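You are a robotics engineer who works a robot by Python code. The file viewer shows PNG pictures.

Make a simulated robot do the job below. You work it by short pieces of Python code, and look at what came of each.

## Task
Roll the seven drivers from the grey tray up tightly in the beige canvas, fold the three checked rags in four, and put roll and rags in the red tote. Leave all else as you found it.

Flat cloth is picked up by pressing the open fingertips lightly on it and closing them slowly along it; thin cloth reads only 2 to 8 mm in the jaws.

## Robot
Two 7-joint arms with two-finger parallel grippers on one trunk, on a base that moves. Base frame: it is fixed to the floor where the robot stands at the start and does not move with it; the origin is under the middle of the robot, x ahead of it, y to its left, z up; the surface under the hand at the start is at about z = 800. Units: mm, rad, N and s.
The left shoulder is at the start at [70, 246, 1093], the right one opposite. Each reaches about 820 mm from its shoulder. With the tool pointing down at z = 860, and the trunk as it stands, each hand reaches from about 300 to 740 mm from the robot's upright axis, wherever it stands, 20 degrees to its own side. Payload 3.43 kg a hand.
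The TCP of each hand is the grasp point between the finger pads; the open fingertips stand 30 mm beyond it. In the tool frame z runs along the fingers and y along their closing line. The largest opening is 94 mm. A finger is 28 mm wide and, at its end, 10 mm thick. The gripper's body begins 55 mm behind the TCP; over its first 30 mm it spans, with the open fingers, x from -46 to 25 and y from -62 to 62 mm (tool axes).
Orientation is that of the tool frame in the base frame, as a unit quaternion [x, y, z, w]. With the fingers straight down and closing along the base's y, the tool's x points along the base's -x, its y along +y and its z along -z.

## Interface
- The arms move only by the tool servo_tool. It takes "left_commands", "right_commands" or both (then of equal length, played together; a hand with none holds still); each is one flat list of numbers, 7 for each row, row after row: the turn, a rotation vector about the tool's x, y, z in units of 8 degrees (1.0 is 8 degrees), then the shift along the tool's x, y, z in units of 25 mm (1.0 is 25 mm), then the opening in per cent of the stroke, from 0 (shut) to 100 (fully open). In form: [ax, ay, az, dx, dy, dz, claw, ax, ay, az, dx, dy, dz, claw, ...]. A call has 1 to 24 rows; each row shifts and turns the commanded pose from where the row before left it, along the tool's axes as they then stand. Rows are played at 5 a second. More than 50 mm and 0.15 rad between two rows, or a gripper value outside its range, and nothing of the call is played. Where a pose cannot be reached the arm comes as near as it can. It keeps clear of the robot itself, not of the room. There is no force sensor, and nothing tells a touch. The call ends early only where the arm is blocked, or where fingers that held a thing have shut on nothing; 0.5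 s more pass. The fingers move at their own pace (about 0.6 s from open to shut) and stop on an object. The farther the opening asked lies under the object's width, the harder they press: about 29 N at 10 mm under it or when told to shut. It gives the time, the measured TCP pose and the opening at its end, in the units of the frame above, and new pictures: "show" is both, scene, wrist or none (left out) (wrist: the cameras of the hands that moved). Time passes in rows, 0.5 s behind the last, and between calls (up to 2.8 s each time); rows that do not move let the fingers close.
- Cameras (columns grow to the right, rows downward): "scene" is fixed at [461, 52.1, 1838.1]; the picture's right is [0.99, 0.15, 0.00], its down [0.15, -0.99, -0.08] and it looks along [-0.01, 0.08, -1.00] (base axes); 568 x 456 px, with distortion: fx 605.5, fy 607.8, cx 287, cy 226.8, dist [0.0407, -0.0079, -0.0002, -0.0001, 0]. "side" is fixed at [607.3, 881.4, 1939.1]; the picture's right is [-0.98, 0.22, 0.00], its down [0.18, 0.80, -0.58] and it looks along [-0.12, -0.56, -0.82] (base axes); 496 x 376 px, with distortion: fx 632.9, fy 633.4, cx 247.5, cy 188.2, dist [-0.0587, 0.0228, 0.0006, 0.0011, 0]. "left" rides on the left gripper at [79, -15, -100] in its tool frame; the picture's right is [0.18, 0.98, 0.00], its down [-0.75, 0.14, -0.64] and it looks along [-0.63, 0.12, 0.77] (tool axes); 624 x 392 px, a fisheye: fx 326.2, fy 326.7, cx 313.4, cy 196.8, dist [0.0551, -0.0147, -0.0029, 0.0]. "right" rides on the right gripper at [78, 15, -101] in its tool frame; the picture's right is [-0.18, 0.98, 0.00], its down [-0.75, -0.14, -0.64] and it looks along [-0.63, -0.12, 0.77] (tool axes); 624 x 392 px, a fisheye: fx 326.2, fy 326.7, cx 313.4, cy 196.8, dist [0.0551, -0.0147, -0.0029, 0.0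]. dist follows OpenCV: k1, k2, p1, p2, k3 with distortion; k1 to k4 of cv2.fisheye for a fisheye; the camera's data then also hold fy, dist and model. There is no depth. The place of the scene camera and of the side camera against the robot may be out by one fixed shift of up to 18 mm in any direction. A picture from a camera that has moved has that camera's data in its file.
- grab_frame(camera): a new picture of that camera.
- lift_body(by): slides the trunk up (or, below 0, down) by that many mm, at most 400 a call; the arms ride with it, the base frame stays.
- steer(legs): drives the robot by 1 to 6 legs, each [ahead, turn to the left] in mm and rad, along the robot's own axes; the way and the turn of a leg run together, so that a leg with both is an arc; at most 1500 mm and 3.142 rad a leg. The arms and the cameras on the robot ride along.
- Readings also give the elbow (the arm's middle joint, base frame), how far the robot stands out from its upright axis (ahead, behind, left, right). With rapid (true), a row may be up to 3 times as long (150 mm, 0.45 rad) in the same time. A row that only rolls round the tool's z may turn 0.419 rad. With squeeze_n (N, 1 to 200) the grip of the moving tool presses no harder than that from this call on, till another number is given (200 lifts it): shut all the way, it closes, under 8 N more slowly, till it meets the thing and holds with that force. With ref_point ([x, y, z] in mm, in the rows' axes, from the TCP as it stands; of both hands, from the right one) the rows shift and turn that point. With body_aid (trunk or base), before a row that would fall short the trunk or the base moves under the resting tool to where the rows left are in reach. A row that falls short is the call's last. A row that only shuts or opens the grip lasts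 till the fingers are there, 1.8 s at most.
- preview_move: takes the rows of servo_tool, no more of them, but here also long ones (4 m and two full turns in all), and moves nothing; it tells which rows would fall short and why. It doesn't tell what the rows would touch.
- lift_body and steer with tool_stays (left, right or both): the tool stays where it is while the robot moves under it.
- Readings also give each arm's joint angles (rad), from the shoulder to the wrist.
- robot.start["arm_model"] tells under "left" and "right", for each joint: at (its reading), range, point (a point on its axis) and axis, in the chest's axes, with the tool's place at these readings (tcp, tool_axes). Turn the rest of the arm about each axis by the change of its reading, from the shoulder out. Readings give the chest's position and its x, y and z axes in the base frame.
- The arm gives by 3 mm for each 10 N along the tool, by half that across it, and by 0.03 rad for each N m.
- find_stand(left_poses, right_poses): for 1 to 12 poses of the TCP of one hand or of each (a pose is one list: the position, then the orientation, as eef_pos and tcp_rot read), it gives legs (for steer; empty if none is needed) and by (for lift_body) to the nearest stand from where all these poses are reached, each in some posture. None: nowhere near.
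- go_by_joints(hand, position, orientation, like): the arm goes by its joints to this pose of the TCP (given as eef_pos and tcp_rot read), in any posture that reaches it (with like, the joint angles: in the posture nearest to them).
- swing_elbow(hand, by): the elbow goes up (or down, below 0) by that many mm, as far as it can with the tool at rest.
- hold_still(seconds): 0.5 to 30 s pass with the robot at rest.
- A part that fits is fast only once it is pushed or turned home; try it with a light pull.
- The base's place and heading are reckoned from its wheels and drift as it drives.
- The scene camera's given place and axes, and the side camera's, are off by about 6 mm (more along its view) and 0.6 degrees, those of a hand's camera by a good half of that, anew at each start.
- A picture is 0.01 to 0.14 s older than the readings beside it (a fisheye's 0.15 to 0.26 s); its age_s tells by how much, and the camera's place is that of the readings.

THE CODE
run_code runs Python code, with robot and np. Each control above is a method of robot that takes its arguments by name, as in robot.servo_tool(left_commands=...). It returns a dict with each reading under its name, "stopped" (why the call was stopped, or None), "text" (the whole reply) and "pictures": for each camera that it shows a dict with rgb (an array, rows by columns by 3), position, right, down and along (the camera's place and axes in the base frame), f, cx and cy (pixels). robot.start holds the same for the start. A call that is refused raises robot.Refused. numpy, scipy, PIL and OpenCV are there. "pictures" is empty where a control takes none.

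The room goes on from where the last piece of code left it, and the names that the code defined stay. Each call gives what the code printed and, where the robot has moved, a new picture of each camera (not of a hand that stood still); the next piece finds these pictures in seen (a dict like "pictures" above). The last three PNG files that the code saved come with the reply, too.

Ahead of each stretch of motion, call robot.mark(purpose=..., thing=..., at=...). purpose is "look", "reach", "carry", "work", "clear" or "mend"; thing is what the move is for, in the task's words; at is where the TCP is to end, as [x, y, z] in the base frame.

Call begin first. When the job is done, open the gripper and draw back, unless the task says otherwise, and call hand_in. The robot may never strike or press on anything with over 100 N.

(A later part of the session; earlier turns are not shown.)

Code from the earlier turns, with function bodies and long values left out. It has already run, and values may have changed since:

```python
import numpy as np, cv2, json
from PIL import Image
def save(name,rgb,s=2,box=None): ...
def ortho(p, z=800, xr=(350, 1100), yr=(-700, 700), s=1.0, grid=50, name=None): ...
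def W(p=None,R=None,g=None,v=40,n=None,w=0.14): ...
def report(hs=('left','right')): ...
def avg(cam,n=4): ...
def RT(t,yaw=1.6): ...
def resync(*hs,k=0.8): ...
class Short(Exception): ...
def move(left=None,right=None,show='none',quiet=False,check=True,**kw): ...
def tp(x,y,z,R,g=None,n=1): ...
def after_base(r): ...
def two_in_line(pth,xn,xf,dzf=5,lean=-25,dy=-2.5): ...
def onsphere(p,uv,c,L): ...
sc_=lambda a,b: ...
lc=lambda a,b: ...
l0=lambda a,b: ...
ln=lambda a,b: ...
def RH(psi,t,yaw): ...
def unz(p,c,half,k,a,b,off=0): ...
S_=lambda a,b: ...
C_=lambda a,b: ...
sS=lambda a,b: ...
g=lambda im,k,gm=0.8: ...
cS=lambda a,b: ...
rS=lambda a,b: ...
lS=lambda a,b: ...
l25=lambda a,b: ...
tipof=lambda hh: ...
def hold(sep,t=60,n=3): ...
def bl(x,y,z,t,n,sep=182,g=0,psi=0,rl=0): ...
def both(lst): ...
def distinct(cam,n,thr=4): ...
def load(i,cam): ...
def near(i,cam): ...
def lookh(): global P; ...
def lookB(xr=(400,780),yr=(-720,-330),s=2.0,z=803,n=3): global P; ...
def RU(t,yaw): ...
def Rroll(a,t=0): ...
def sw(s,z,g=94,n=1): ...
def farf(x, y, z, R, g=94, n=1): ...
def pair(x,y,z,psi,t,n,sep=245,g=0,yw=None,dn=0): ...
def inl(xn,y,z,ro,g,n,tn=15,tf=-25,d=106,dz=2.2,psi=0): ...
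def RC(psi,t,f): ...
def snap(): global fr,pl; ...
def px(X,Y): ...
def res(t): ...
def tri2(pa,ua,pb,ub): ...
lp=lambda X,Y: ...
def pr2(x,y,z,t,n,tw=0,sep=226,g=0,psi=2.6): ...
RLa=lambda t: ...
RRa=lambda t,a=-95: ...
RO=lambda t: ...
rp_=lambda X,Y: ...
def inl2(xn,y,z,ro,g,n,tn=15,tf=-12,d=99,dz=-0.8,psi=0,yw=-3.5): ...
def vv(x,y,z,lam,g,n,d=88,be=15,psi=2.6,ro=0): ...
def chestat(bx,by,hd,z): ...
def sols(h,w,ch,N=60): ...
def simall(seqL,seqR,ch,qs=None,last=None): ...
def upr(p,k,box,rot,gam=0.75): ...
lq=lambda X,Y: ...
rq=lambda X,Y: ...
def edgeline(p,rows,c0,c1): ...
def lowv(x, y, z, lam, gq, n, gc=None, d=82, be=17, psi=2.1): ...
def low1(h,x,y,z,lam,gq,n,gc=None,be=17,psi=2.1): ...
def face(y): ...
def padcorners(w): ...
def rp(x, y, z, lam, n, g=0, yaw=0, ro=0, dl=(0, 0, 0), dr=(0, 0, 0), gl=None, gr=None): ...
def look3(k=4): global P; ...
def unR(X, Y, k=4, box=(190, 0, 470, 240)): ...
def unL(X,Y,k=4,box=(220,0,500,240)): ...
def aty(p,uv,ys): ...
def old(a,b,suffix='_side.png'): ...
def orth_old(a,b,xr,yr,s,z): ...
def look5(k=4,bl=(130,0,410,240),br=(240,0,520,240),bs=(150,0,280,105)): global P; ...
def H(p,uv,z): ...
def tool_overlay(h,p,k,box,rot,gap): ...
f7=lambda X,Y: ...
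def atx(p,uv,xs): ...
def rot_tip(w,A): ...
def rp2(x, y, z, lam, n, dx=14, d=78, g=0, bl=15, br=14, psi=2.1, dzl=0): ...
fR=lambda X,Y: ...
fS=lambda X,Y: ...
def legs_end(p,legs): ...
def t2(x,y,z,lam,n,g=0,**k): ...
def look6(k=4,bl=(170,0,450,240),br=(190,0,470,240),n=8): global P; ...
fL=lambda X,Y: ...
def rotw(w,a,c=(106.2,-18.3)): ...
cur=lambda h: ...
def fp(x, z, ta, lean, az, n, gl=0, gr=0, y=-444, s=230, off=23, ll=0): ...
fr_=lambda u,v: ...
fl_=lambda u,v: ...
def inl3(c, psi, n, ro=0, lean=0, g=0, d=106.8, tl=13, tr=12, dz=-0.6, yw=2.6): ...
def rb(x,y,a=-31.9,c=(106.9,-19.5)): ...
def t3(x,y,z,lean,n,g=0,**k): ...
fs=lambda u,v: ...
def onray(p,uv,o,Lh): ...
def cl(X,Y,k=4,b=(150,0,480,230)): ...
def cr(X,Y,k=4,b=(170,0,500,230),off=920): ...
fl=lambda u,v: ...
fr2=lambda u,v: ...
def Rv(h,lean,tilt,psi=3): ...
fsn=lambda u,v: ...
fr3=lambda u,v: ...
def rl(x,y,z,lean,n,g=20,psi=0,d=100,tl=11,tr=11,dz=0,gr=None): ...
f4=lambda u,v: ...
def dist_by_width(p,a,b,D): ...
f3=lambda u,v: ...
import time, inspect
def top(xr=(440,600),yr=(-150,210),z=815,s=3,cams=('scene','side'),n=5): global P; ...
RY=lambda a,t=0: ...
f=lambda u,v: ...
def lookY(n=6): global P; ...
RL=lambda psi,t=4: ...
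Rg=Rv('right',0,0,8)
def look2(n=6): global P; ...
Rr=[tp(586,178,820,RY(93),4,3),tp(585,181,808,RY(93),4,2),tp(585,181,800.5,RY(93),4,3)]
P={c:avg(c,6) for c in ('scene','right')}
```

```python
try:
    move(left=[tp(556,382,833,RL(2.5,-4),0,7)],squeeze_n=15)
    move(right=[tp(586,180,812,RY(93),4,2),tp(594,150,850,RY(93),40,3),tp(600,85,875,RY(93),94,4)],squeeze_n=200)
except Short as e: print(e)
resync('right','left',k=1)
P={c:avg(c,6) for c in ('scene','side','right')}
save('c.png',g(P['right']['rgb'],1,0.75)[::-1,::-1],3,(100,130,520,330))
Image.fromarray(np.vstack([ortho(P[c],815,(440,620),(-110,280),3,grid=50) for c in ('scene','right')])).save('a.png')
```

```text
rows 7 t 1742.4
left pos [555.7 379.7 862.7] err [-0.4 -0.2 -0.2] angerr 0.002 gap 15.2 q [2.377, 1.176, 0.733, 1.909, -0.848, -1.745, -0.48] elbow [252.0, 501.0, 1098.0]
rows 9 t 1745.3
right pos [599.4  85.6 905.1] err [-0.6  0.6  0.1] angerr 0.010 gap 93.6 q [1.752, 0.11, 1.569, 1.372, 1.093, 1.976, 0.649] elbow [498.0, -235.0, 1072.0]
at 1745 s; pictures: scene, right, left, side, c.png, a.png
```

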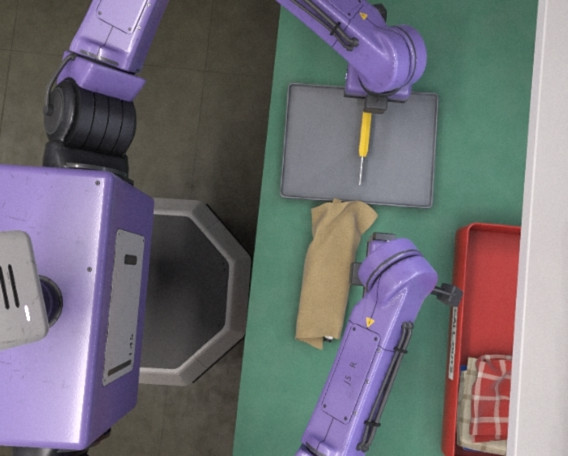

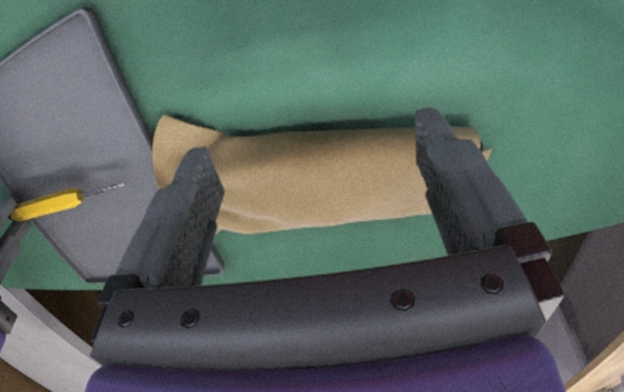

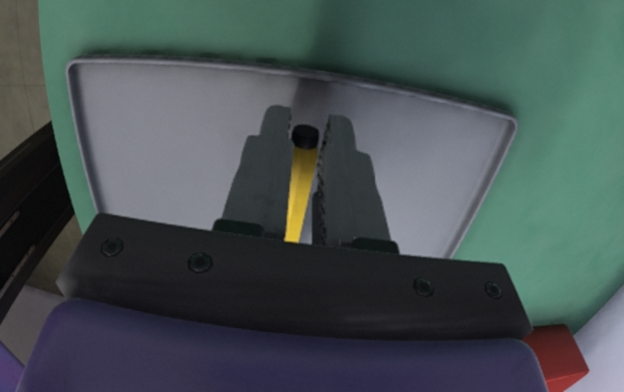

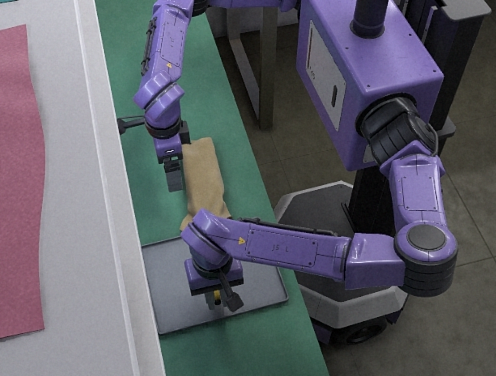

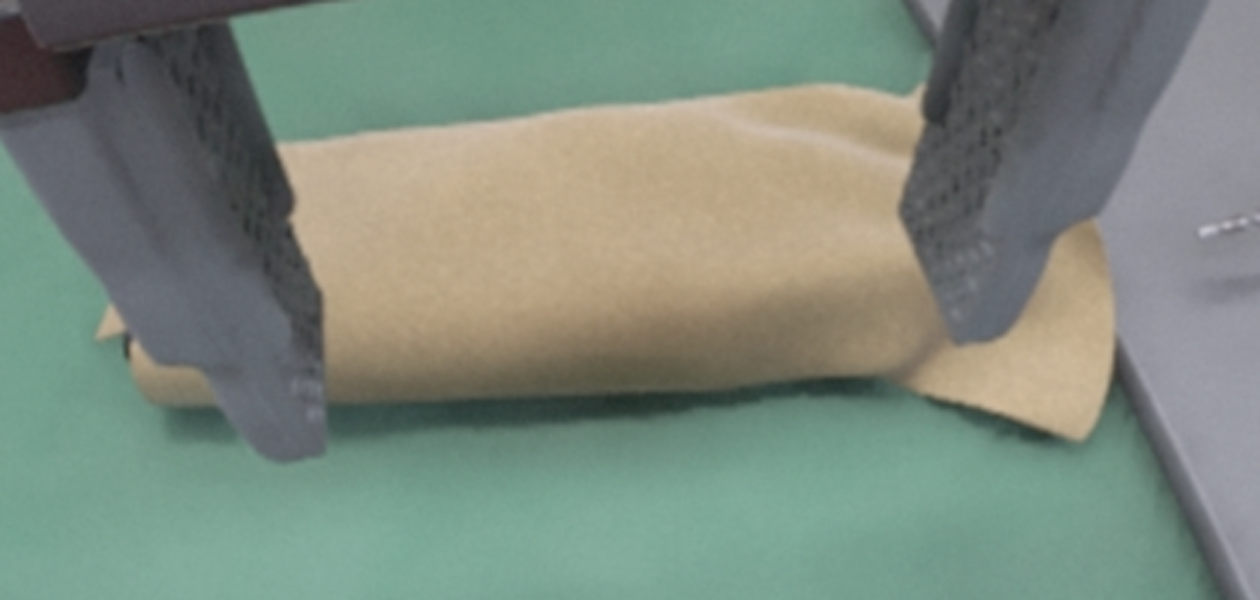

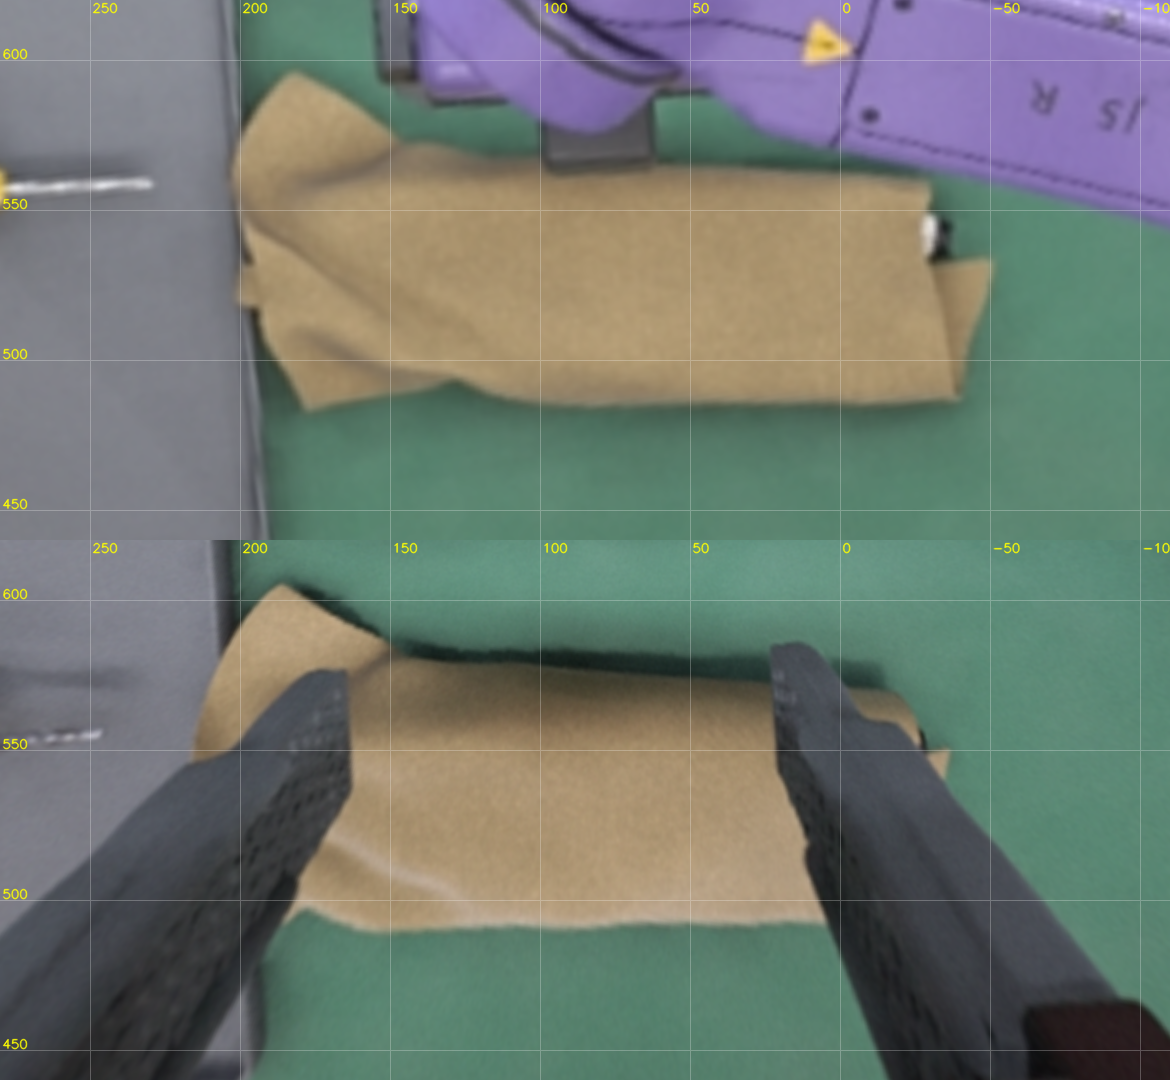

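```python
robot.mark(purpose='mend',thing='yellow driver, laid in the tray while the roll is opened',at=[556,372,837])
try:
    move(left=[tp(556,374,818,RL(2.5,1),0,3),tp(556,372,807.3,RL(2.5,2.5),0,4),tp(556,372,807.3,RL(2.5,2.5),30,2),W(n=1)],squeeze_n=200)
    robot.mark(purpose='mend',thing='beige canvas, outer flap',at=[515,235,862])
    L=[tp(554,370,840,RL(2.5,6),50,3),tp(530,290,856,RL(2.5,22),80,5),tp(518,218,838,RL(0,34),94,5)]
    Rr=[tp(575,30,885,RY(62),94,4),tp(535,-45,868,RY(22,14),94,4),tp(515,-66,836,RY(0,30),94,5)]
    move(left=L,right=Rr,squeeze_n=200)
except Short as e: print(e)
resync('right','left',k=1)
look2()
Image.fromarray(np.vstack([ortho(P[c],812,(440,620),(-110,280),3,grid=50) for c in ('scene',)])).save('a.png')
```

```text
rows 10 t 1747.3
left pos [556.1 373.2 837.6] err [ 0.2 -0.1  0.3] angerr 0.004 gap 29.4 q [2.316, 1.218, 0.738, 1.901, -0.862, -1.628, -0.571] elbow [249.0, 506.0, 1084.0]
rows 15 t 1750.9
left pos [517.8 234.  863.3] err [-0.2 -0.8  0.4] angerr 0.003 gap 91.5 q [2.251, 1.309, 0.838, 2.101, -0.572, -1.306, -0.73] elbow [233.0, 513.0, 1064.0]
right pos [514.8 -81.5 862.4] err [-0.2 -0.5  0.4] angerr 0.005 gap 93.6 q [1.018, 1.011, 2.168, 2.292, 1.11, 1.604, 2.36] elbow [389.0, -476.0, 942.0]
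at 1751 s; pictures: scene, right, left, side, c.png, a.png
```

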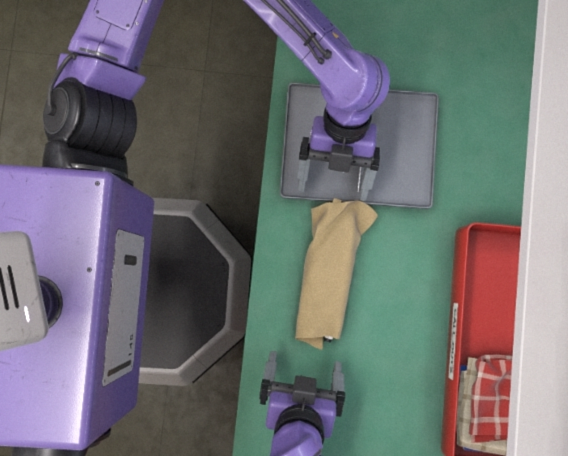

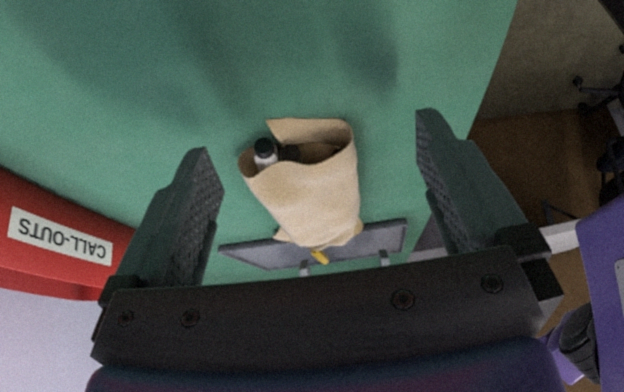

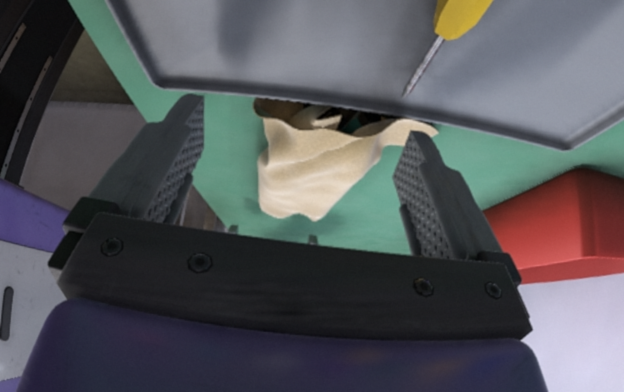

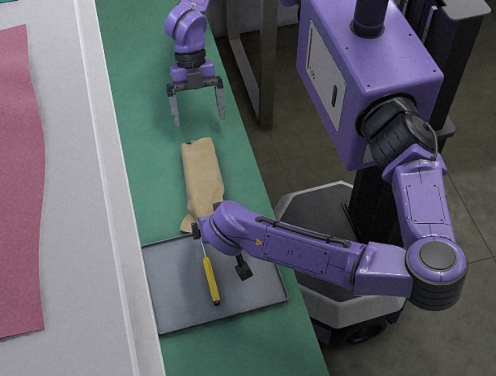

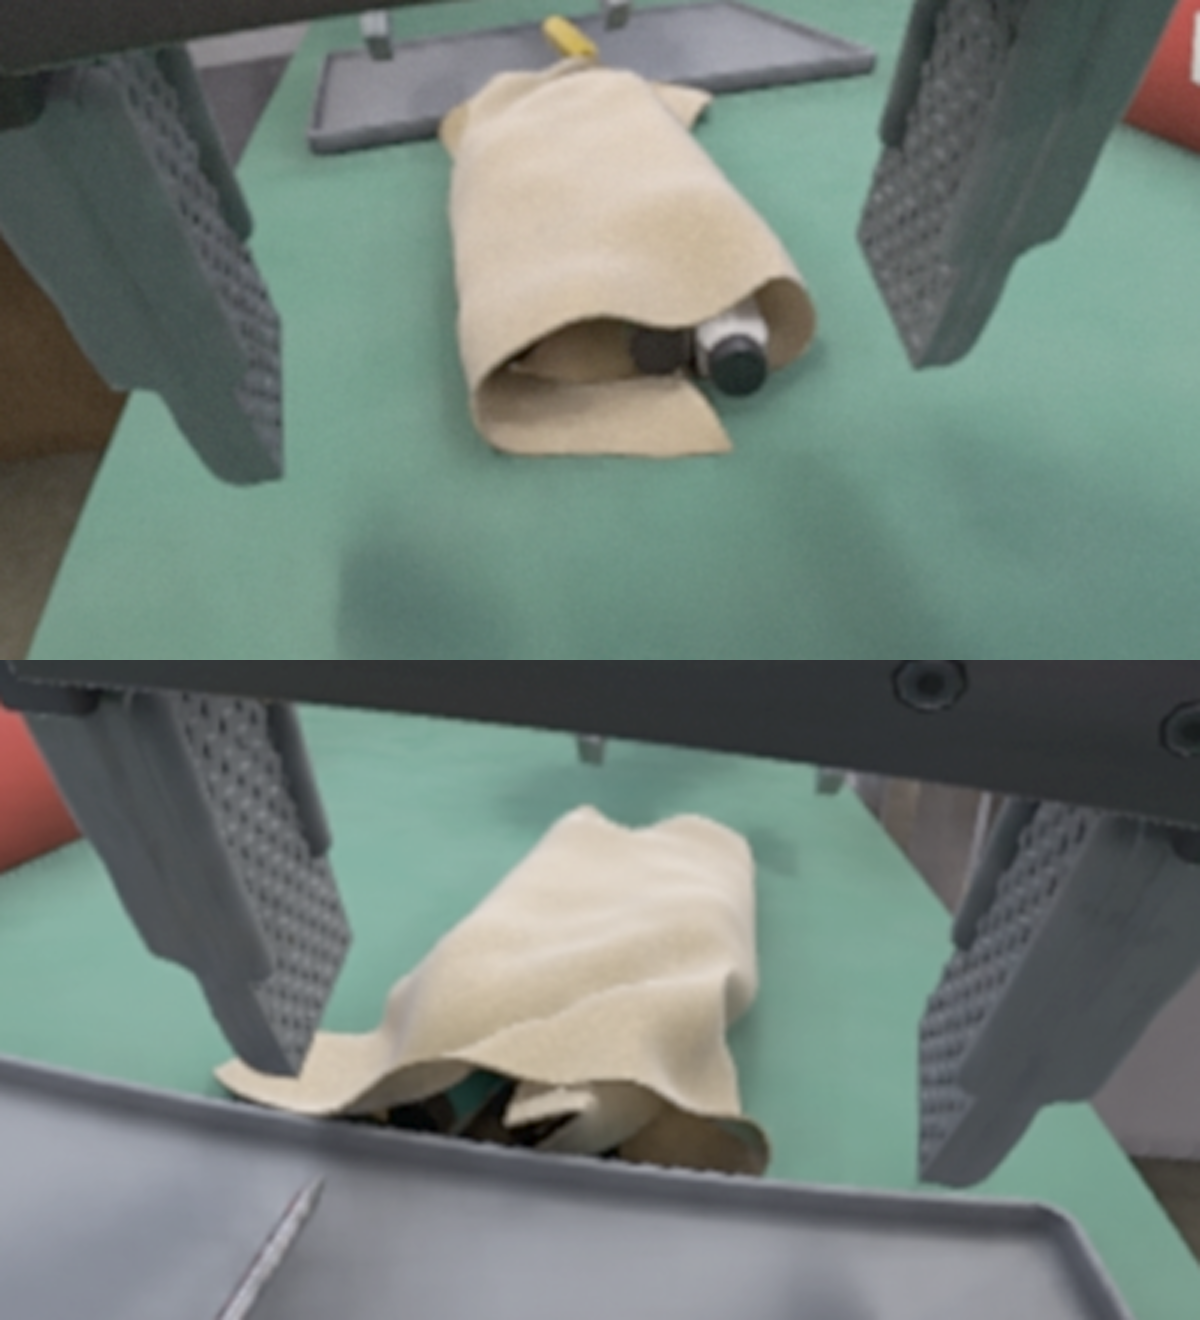

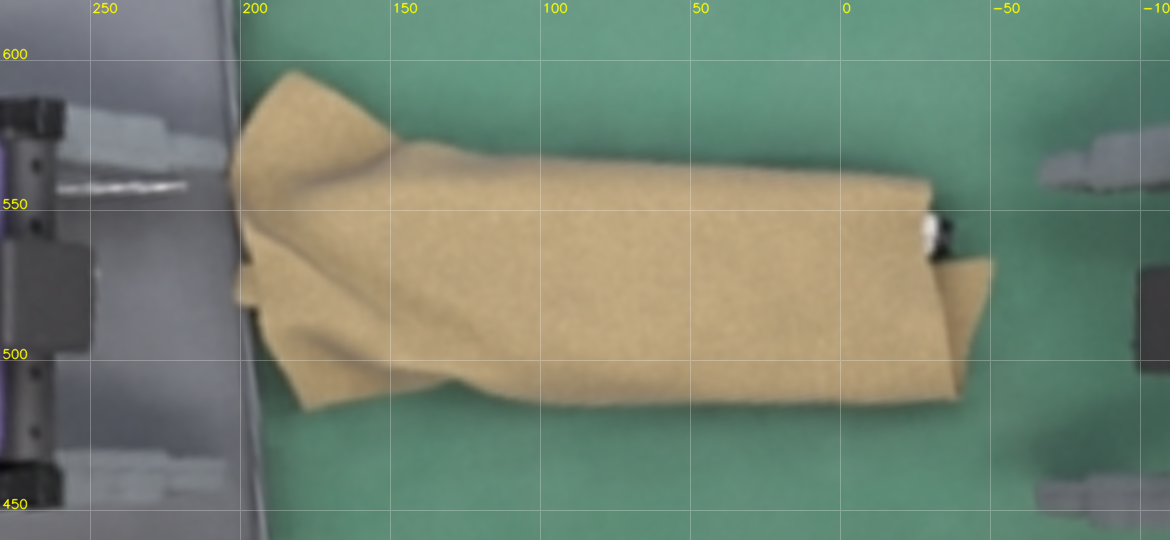

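```python
fu=lambda u,v:(509.3-u/3,269.3-v/3)
pr,pl=P['right'],P['left']
print('tail corner',H(pr,fu(731,450),802),'tail near',H(pr,fu(500,450),802),'B edge',H(pr,fu(600,381),804),H(pr,fu(540,376),805),H(pr,fu(690,377),804))
for z in (812,818,824,830): print(z,'wall',H(pr,fu(476,390),z),'top',H(pr,fu(530,340),z),H(pr,fu(600,317),z),'Ffold',H(pr,fu(517,367),z))
print(dist_by_width(pr,fu(707,368),fu(766,368),12),dist_by_width(pr,fu(633,347),fu(690,347),12))
fl=lambda u,v:fu(u,v-660)
for z in (808,814,820,826): print(z,'Lwall',H(pl,fl(770,1145),z),'Ltop',H(pl,fl(700,1115),z),H(pl,fl(640,1083),z),'F',H(pl,fl(640,1135),z),H(pl,fl(510,1120),z))
save('b.png',g(pr['rgb'],1,0.55)[::-1,::-1],8,(250,200,400,290))
save('c.png',g(pl['rgb'],1,0.55)[::-1,::-1],7,(200,220,390,310))
```

```text
tail corner [541.0, -49.0, 802.0] tail near [498.0, -35.0, 802.0] B edge [521.0, -19.0, 804.0] [509.0, -14.0, 805.0] [539.0, -23.0, 804.0]
812 wall [495.0, -28.0, 812.0] top [508.0, -10.0, 812.0] [524.0, -5.0, 812.0] Ffold [504.0, -21.0, 812.0]
818 wall [496.0, -39.0, 818.0] top [508.0, -22.0, 818.0] [523.0, -17.0, 818.0] Ffold [504.0, -32.0, 818.0]
824 wall [496.0, -49.0, 824.0] top [507.0, -34.0, 824.0] [521.0, -29.0, 824.0] Ffold [504.0, -43.0, 824.0]
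830 wall [496.0, -60.0, 830.0] top [506.0, -45.0, 830.0] [520.0, -41.0, 830.0] Ffold [503.0, -54.0, 830.0]
[547.8 -29.3 807.8] [534.9 -18.  809.3]
808 Lwall [487.0, 185.0, 808.0] Ltop [502.0, 177.0, 808.0] [515.0, 167.0, 808.0] F [513.0, 188.0, 808.0] [538.0, 191.0, 808.0]
814 Lwall [489.0, 195.0, 814.0] Ltop [502.0, 187.0, 814.0] [515.0, 178.0, 814.0] F [512.0, 198.0, 814.0] [536.0, 201.0, 814.0]
820 Lwall [490.0, 205.0, 820.0] Ltop [502.0, 198.0, 820.0] [514.0, 190.0, 820.0] F [512.0, 208.0, 820.0] [534.0, 211.0, 820.0]
826 Lwall [491.0, 215.0, 826.0] Ltop [503.0, 209.0, 826.0] [514.0, 201.0, 826.0] F [512.0, 218.0, 826.0] [532.0, 220.0, 826.0]
at 1751 s; pictures: b.png, c.png
```

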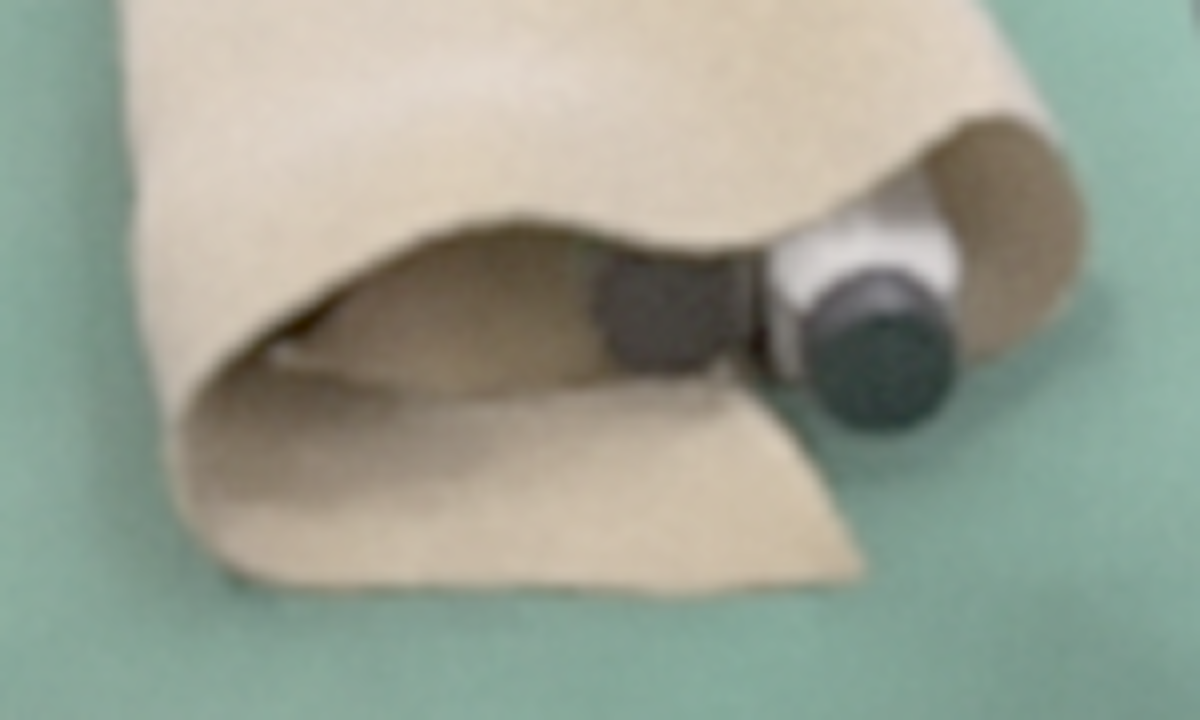

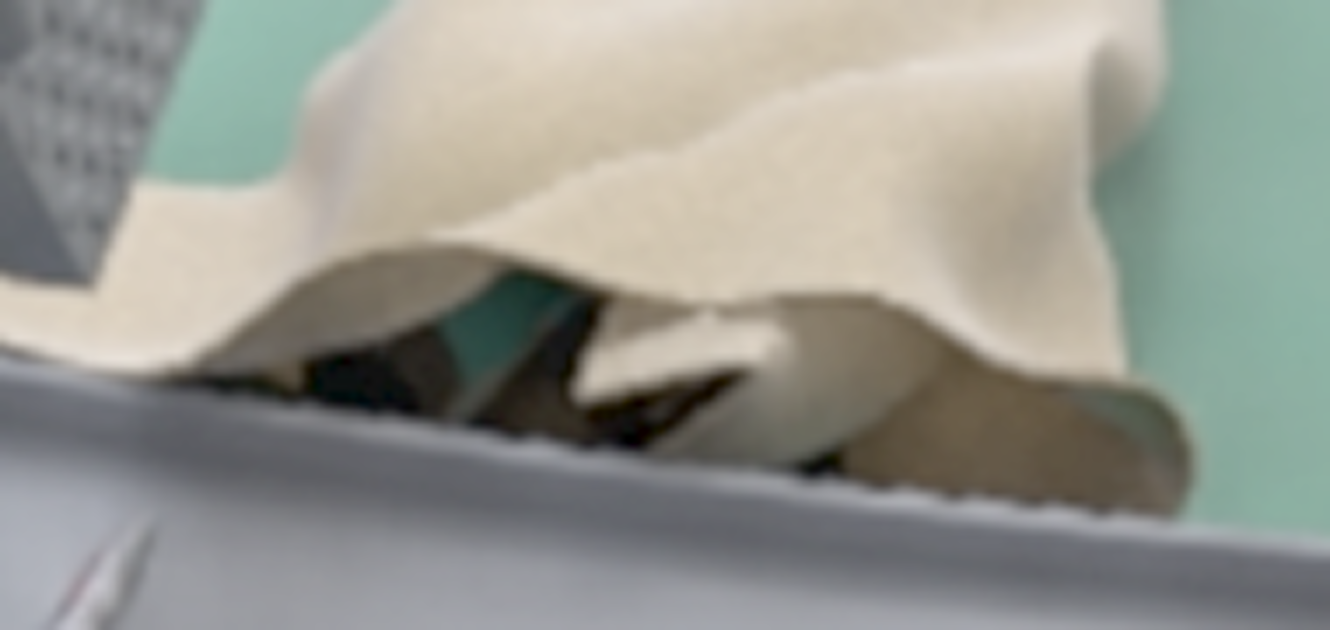

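```python
RLq=lambda lean=0,yaw=0:RT(lean,yaw)
RRq=lambda lean=0,yaw=0:RU(lean,yaw)
robot.mark(purpose='mend',thing='beige canvas, outer flap',at=[490,174,833])
L=[tp(500,190,842,Rv('left',0,14,0),50,4),tp(492,175,830,RT(0,0),24,4),tp(491.5,174,812,RT(0,0),23,3),tp(491.5,174,803,RT(0,0),23,3)]
Rr=[tp(504,-42,846,Rv('right',0,12,0),50,4),tp(499,-32,836,RU(0,0),28,4),tp(499,-31,814,RU(0,0),28,3),tp(499,-31,803,RU(0,0),28,3)]
try:
    move(left=L,right=Rr,squeeze_n=200)
except Short as e: print(e)
look2()
```

```text
rows 14 t 1754.0
left pos [491.7 174.6 833.7] err [0.2 0.6 0.7] angerr 0.006 gap 23.7 q [2.332, 0.777, 0.801, 2.244, -0.878, -1.328, -0.094] elbow [327.0, 435.0, 1159.0]
right pos [499.5 -31.  833.8] err [0.5 0.  0.8] angerr 0.003 gap 27.5 q [1.421, 0.562, 1.717, 2.091, 0.785, 2.086, 2.464] elbow [481.0, -364.0, 986.0]
at 1754 s; pictures: scene, right, left, side, c.png
```

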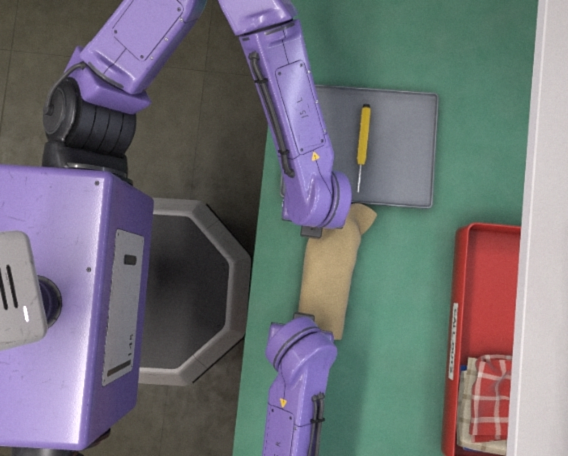

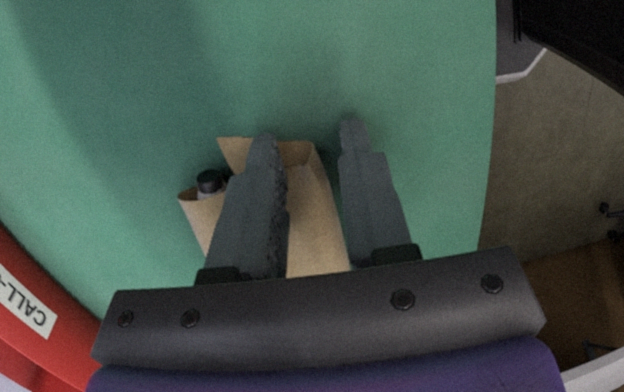

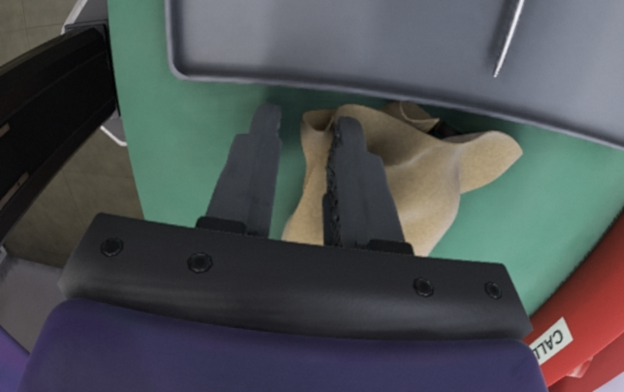

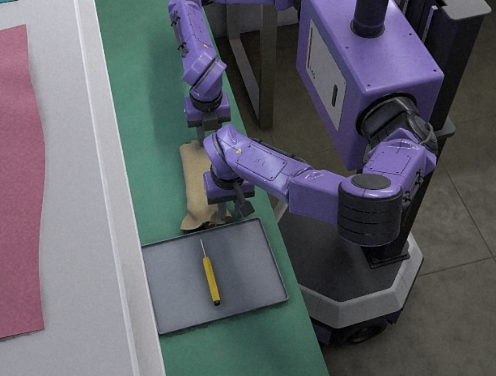

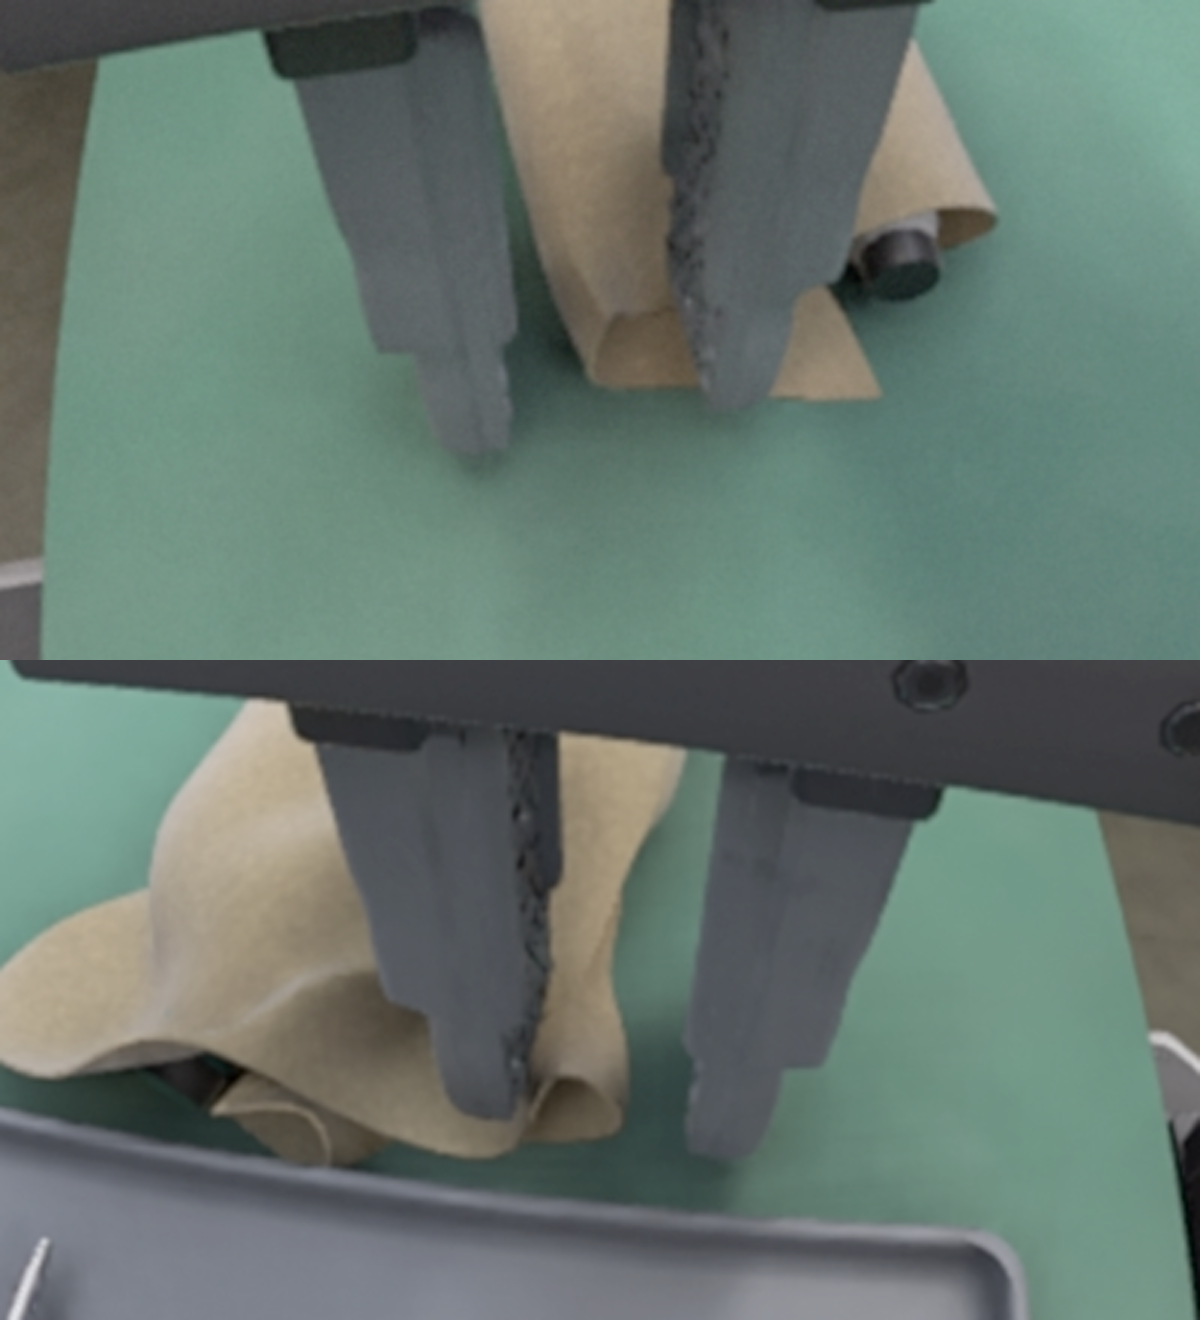

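```python
L=[tp(492.5,174,802,RT(0,0),17,2),tp(494,174,802,RT(0,0),8,2),tp(495,174,802.2,RT(0,0),0,2),W(n=2)]
Rr=[tp(500,-31,802,RU(0,0),20,2),tp(501.5,-31,802,RU(0,0),9,2),tp(502.5,-31,802.2,RU(0,0),0,2),W(n=2)]
try:
    move(left=L,right=Rr,squeeze_n=200)
    L=[tp(490,174,815,RT(0,0),0,3),tp(488,173,838,RT(0,0),0,4)]
    Rr=[tp(496,-31,815,RU(0,0),0,3),tp(490,-31,838,RU(0,0),0,4)]
    move(left=L,right=Rr)
except Short as e: print(e)
look2()
```

```text
rows 8 t 1761.5
left pos [494.3 174.8 833.8] err [-0.7  0.8  1.6] angerr 0.000 gap 6.4 q [2.328, 0.77, 0.803, 2.231, -0.867, -1.33, -0.105] elbow [329.0, 434.0, 1159.0]
right pos [502.7 -30.7 832.5] err [0.2 0.3 0.3] angerr 0.003 gap 2.2 q [1.419, 0.562, 1.716, 2.082, 0.784, 2.079, 2.459] elbow [481.0, -364.0, 985.0]
rows 7 t 1763.4
left pos [488.2 174.5 867.9] err [ 0.2  1.5 -0.1] angerr 0.000 gap 1.8 q [2.416, 0.798, 0.833, 2.248, -0.752, -1.414, -0.099] elbow [312.0, 438.0, 1170.0]
right pos [490.5 -31.5 868. ] err [ 0.5 -0.5  0. ] angerr 0.003 gap 2.2 q [1.485, 0.557, 1.765, 2.115, 0.838, 2.15, 2.463] elbow [483.0, -363.0, 1003.0]
at 1764 s; pictures: scene, right, left, side, c.png
```

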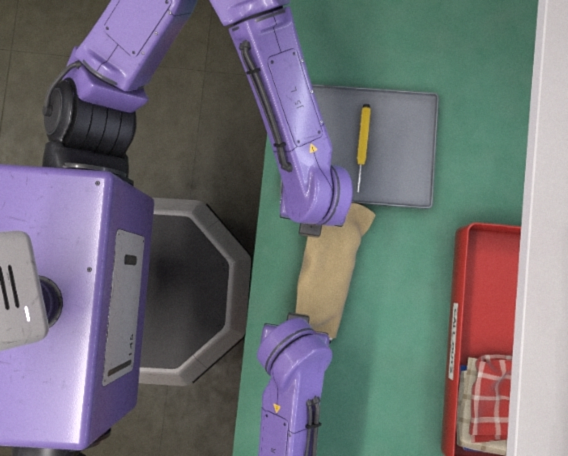

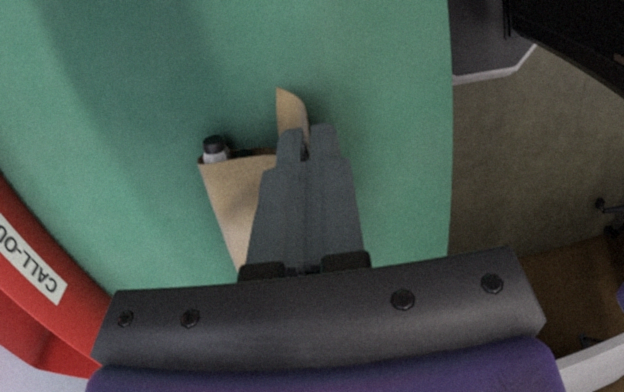

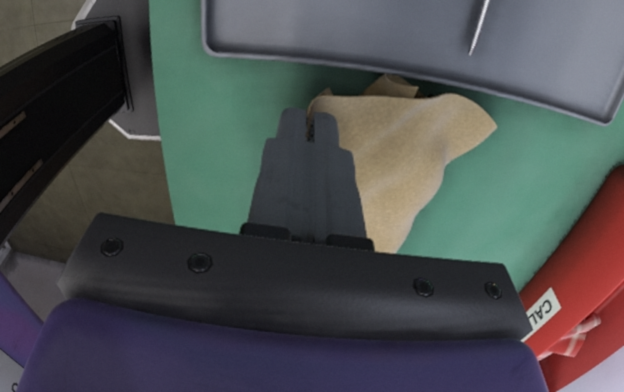

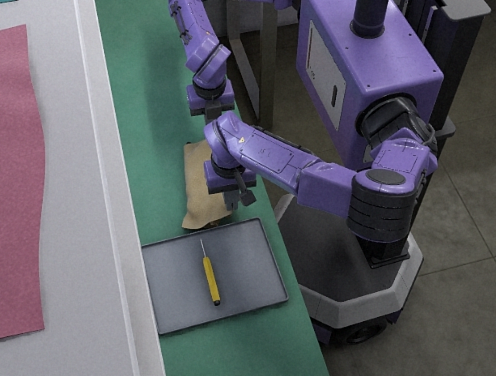

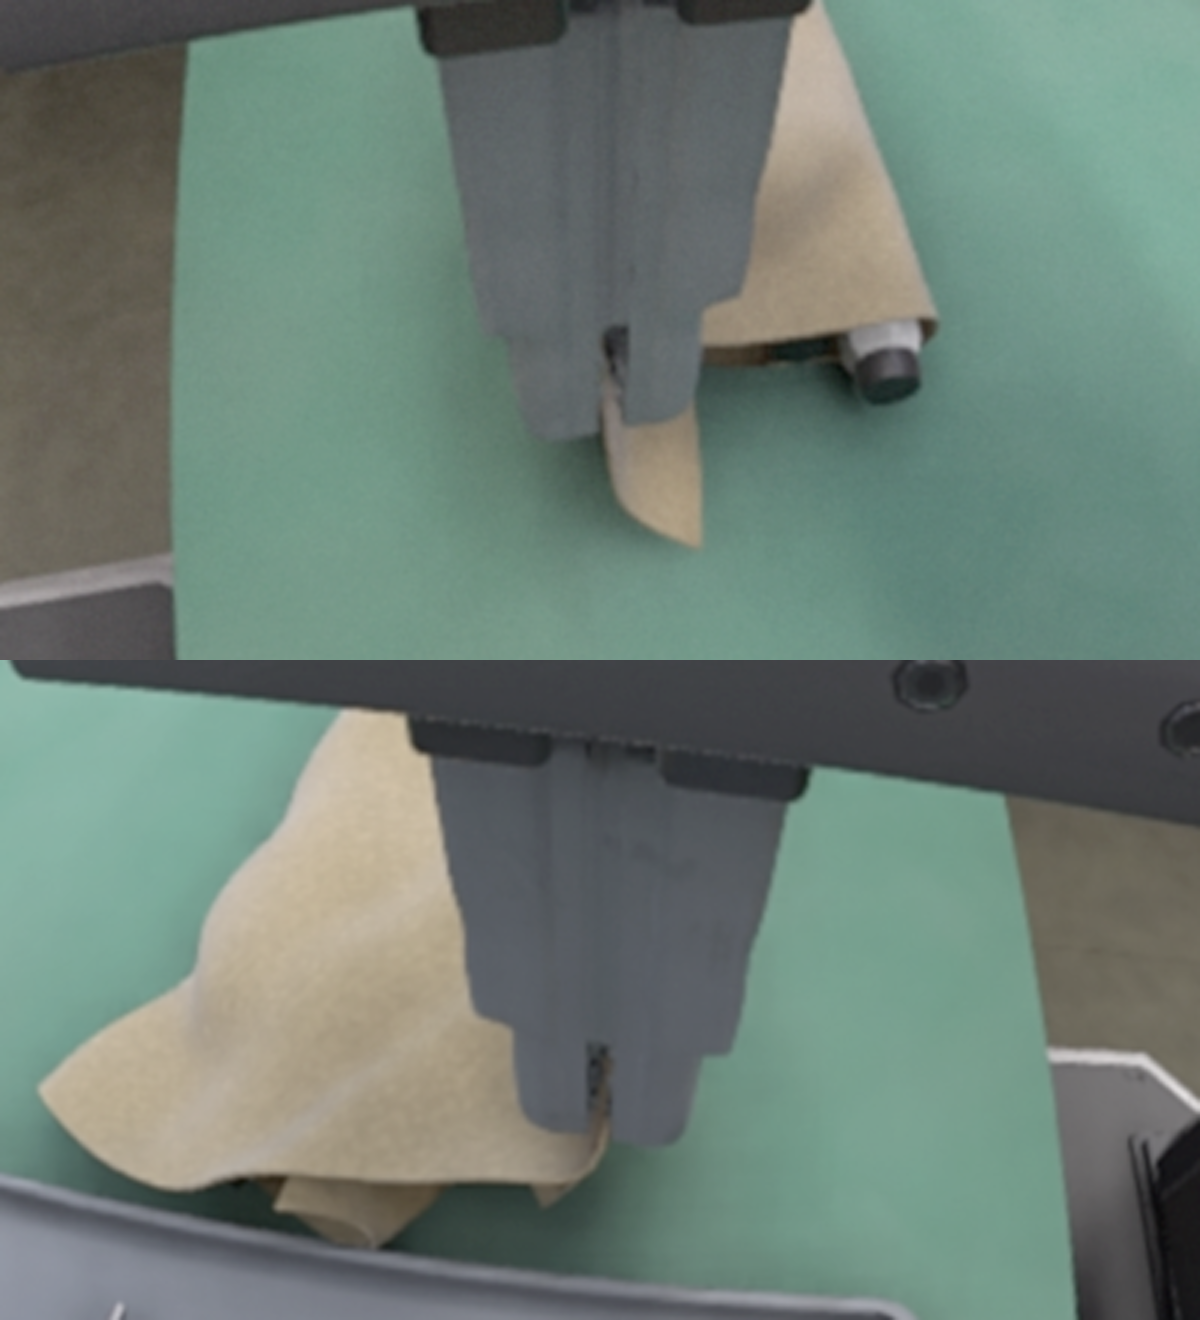

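```python
def arcp(cx,cz,rad,ph): return cx+rad*np.cos(np.radians(ph)),cz+rad*np.sin(np.radians(ph))
L=[];Rr=[]
for ph,t,yl,yr,rL,rR in [(138,4,173,-31,94,87),(118,2,172,-31,98,89),(96,-2,171,-32,100,90),(74,-7,170,-33,100,90),(52,-12,169,-34,100,90),(34,-15,168,-35,100,91)]:
    x,z=arcp(570,806,rL,ph);L.append(tp(x,yl,z,RT(t,0),0,3))
    x,z=arcp(566,806,rR,ph);Rr.append(tp(x,yr,z,RU(t,0),0,3))
robot.mark(purpose='mend',thing='beige canvas, outer flap',at=[661,168,891])
try:
    move(left=L,right=Rr)
except Short as e: print(e)
def lookO(xr=(440,720),yr=(-90,250),z=812,s=2.2,cams=('left','right'),n=5):
    global P
    P={c:avg(c,n) for c in ('scene','side','left','right')}
    Image.fromarray(np.hstack([g(ortho(P[c],z,xr,yr,s,grid=50),1,0.8) for c in cams])).save('a.png')
lookO(cams=('scene','side'))
```

```text
rows 18 t 1768.2
left pos [660.5 169.1 891.9] err [-0.2  1.1  1. ] angerr 0.003 gap 1.8 q [2.072, 0.326, 0.906, 1.218, -0.201, -1.883, -0.421] elbow [419.0, 325.0, 1138.0]
right pos [649.5 -34.9 885.6] err [ 0.3  0.1 -0.3] angerr 0.003 gap 1.9 q [1.634, 0.346, 1.625, 1.276, 1.028, 2.248, 1.819] elbow [499.0, -303.0, 1038.0]
at 1768 s; pictures: scene, right, left, side, a.png
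```

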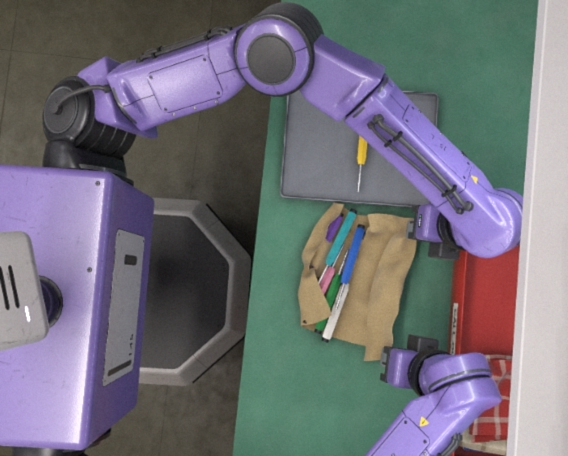

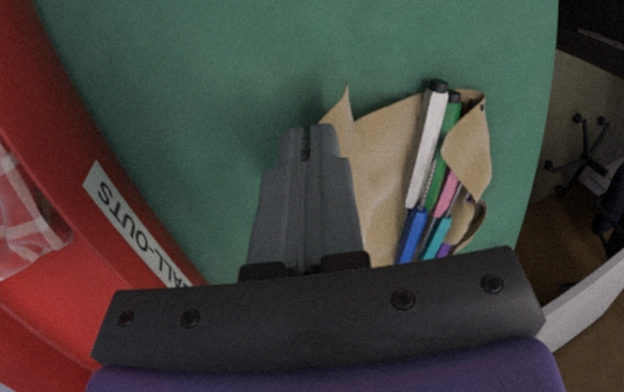

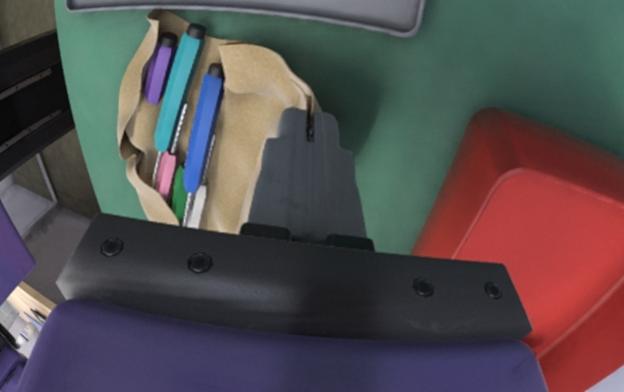

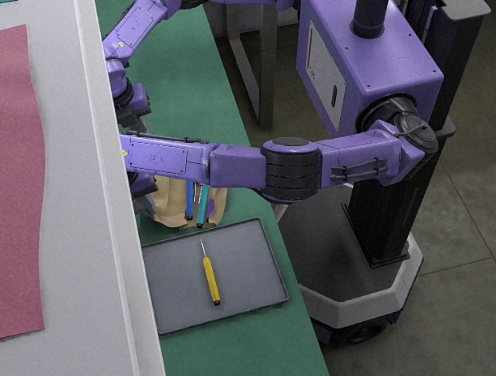

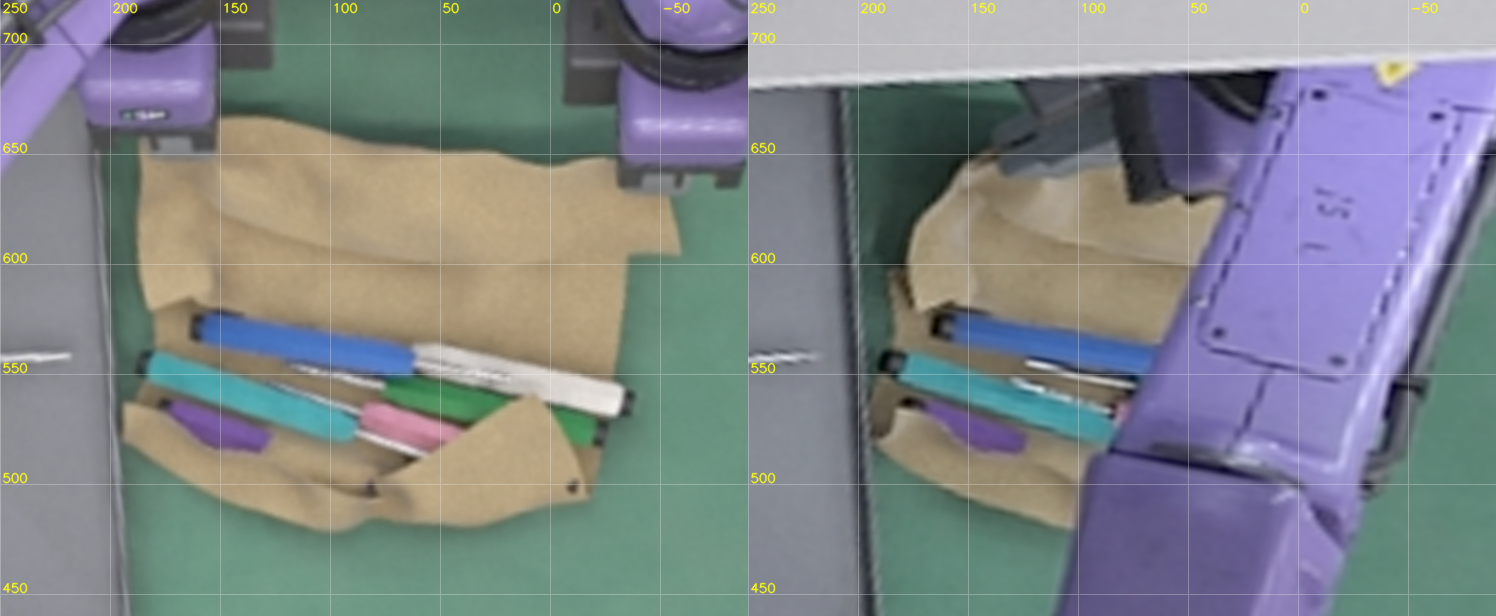

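```python
P={c:avg(c,10) for c in ('scene','side','left','right')}
save('a.png',g(P['left']['rgb'],1,0.7)[::-1,::-1],5,(360,150,530,392))
save('b.png',g(P['right']['rgb'],1,0.55)[::-1,::-1],5,(110,120,270,330))
Image.fromarray(g(ortho(P['scene'],812,(460,610),(-60,220),4.5,grid=0),1,0.9)).save('c.png')
print(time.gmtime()[3:5])
```

```text
(16, 17)
at 1768 s; pictures: a.png, b.png, c.png
```

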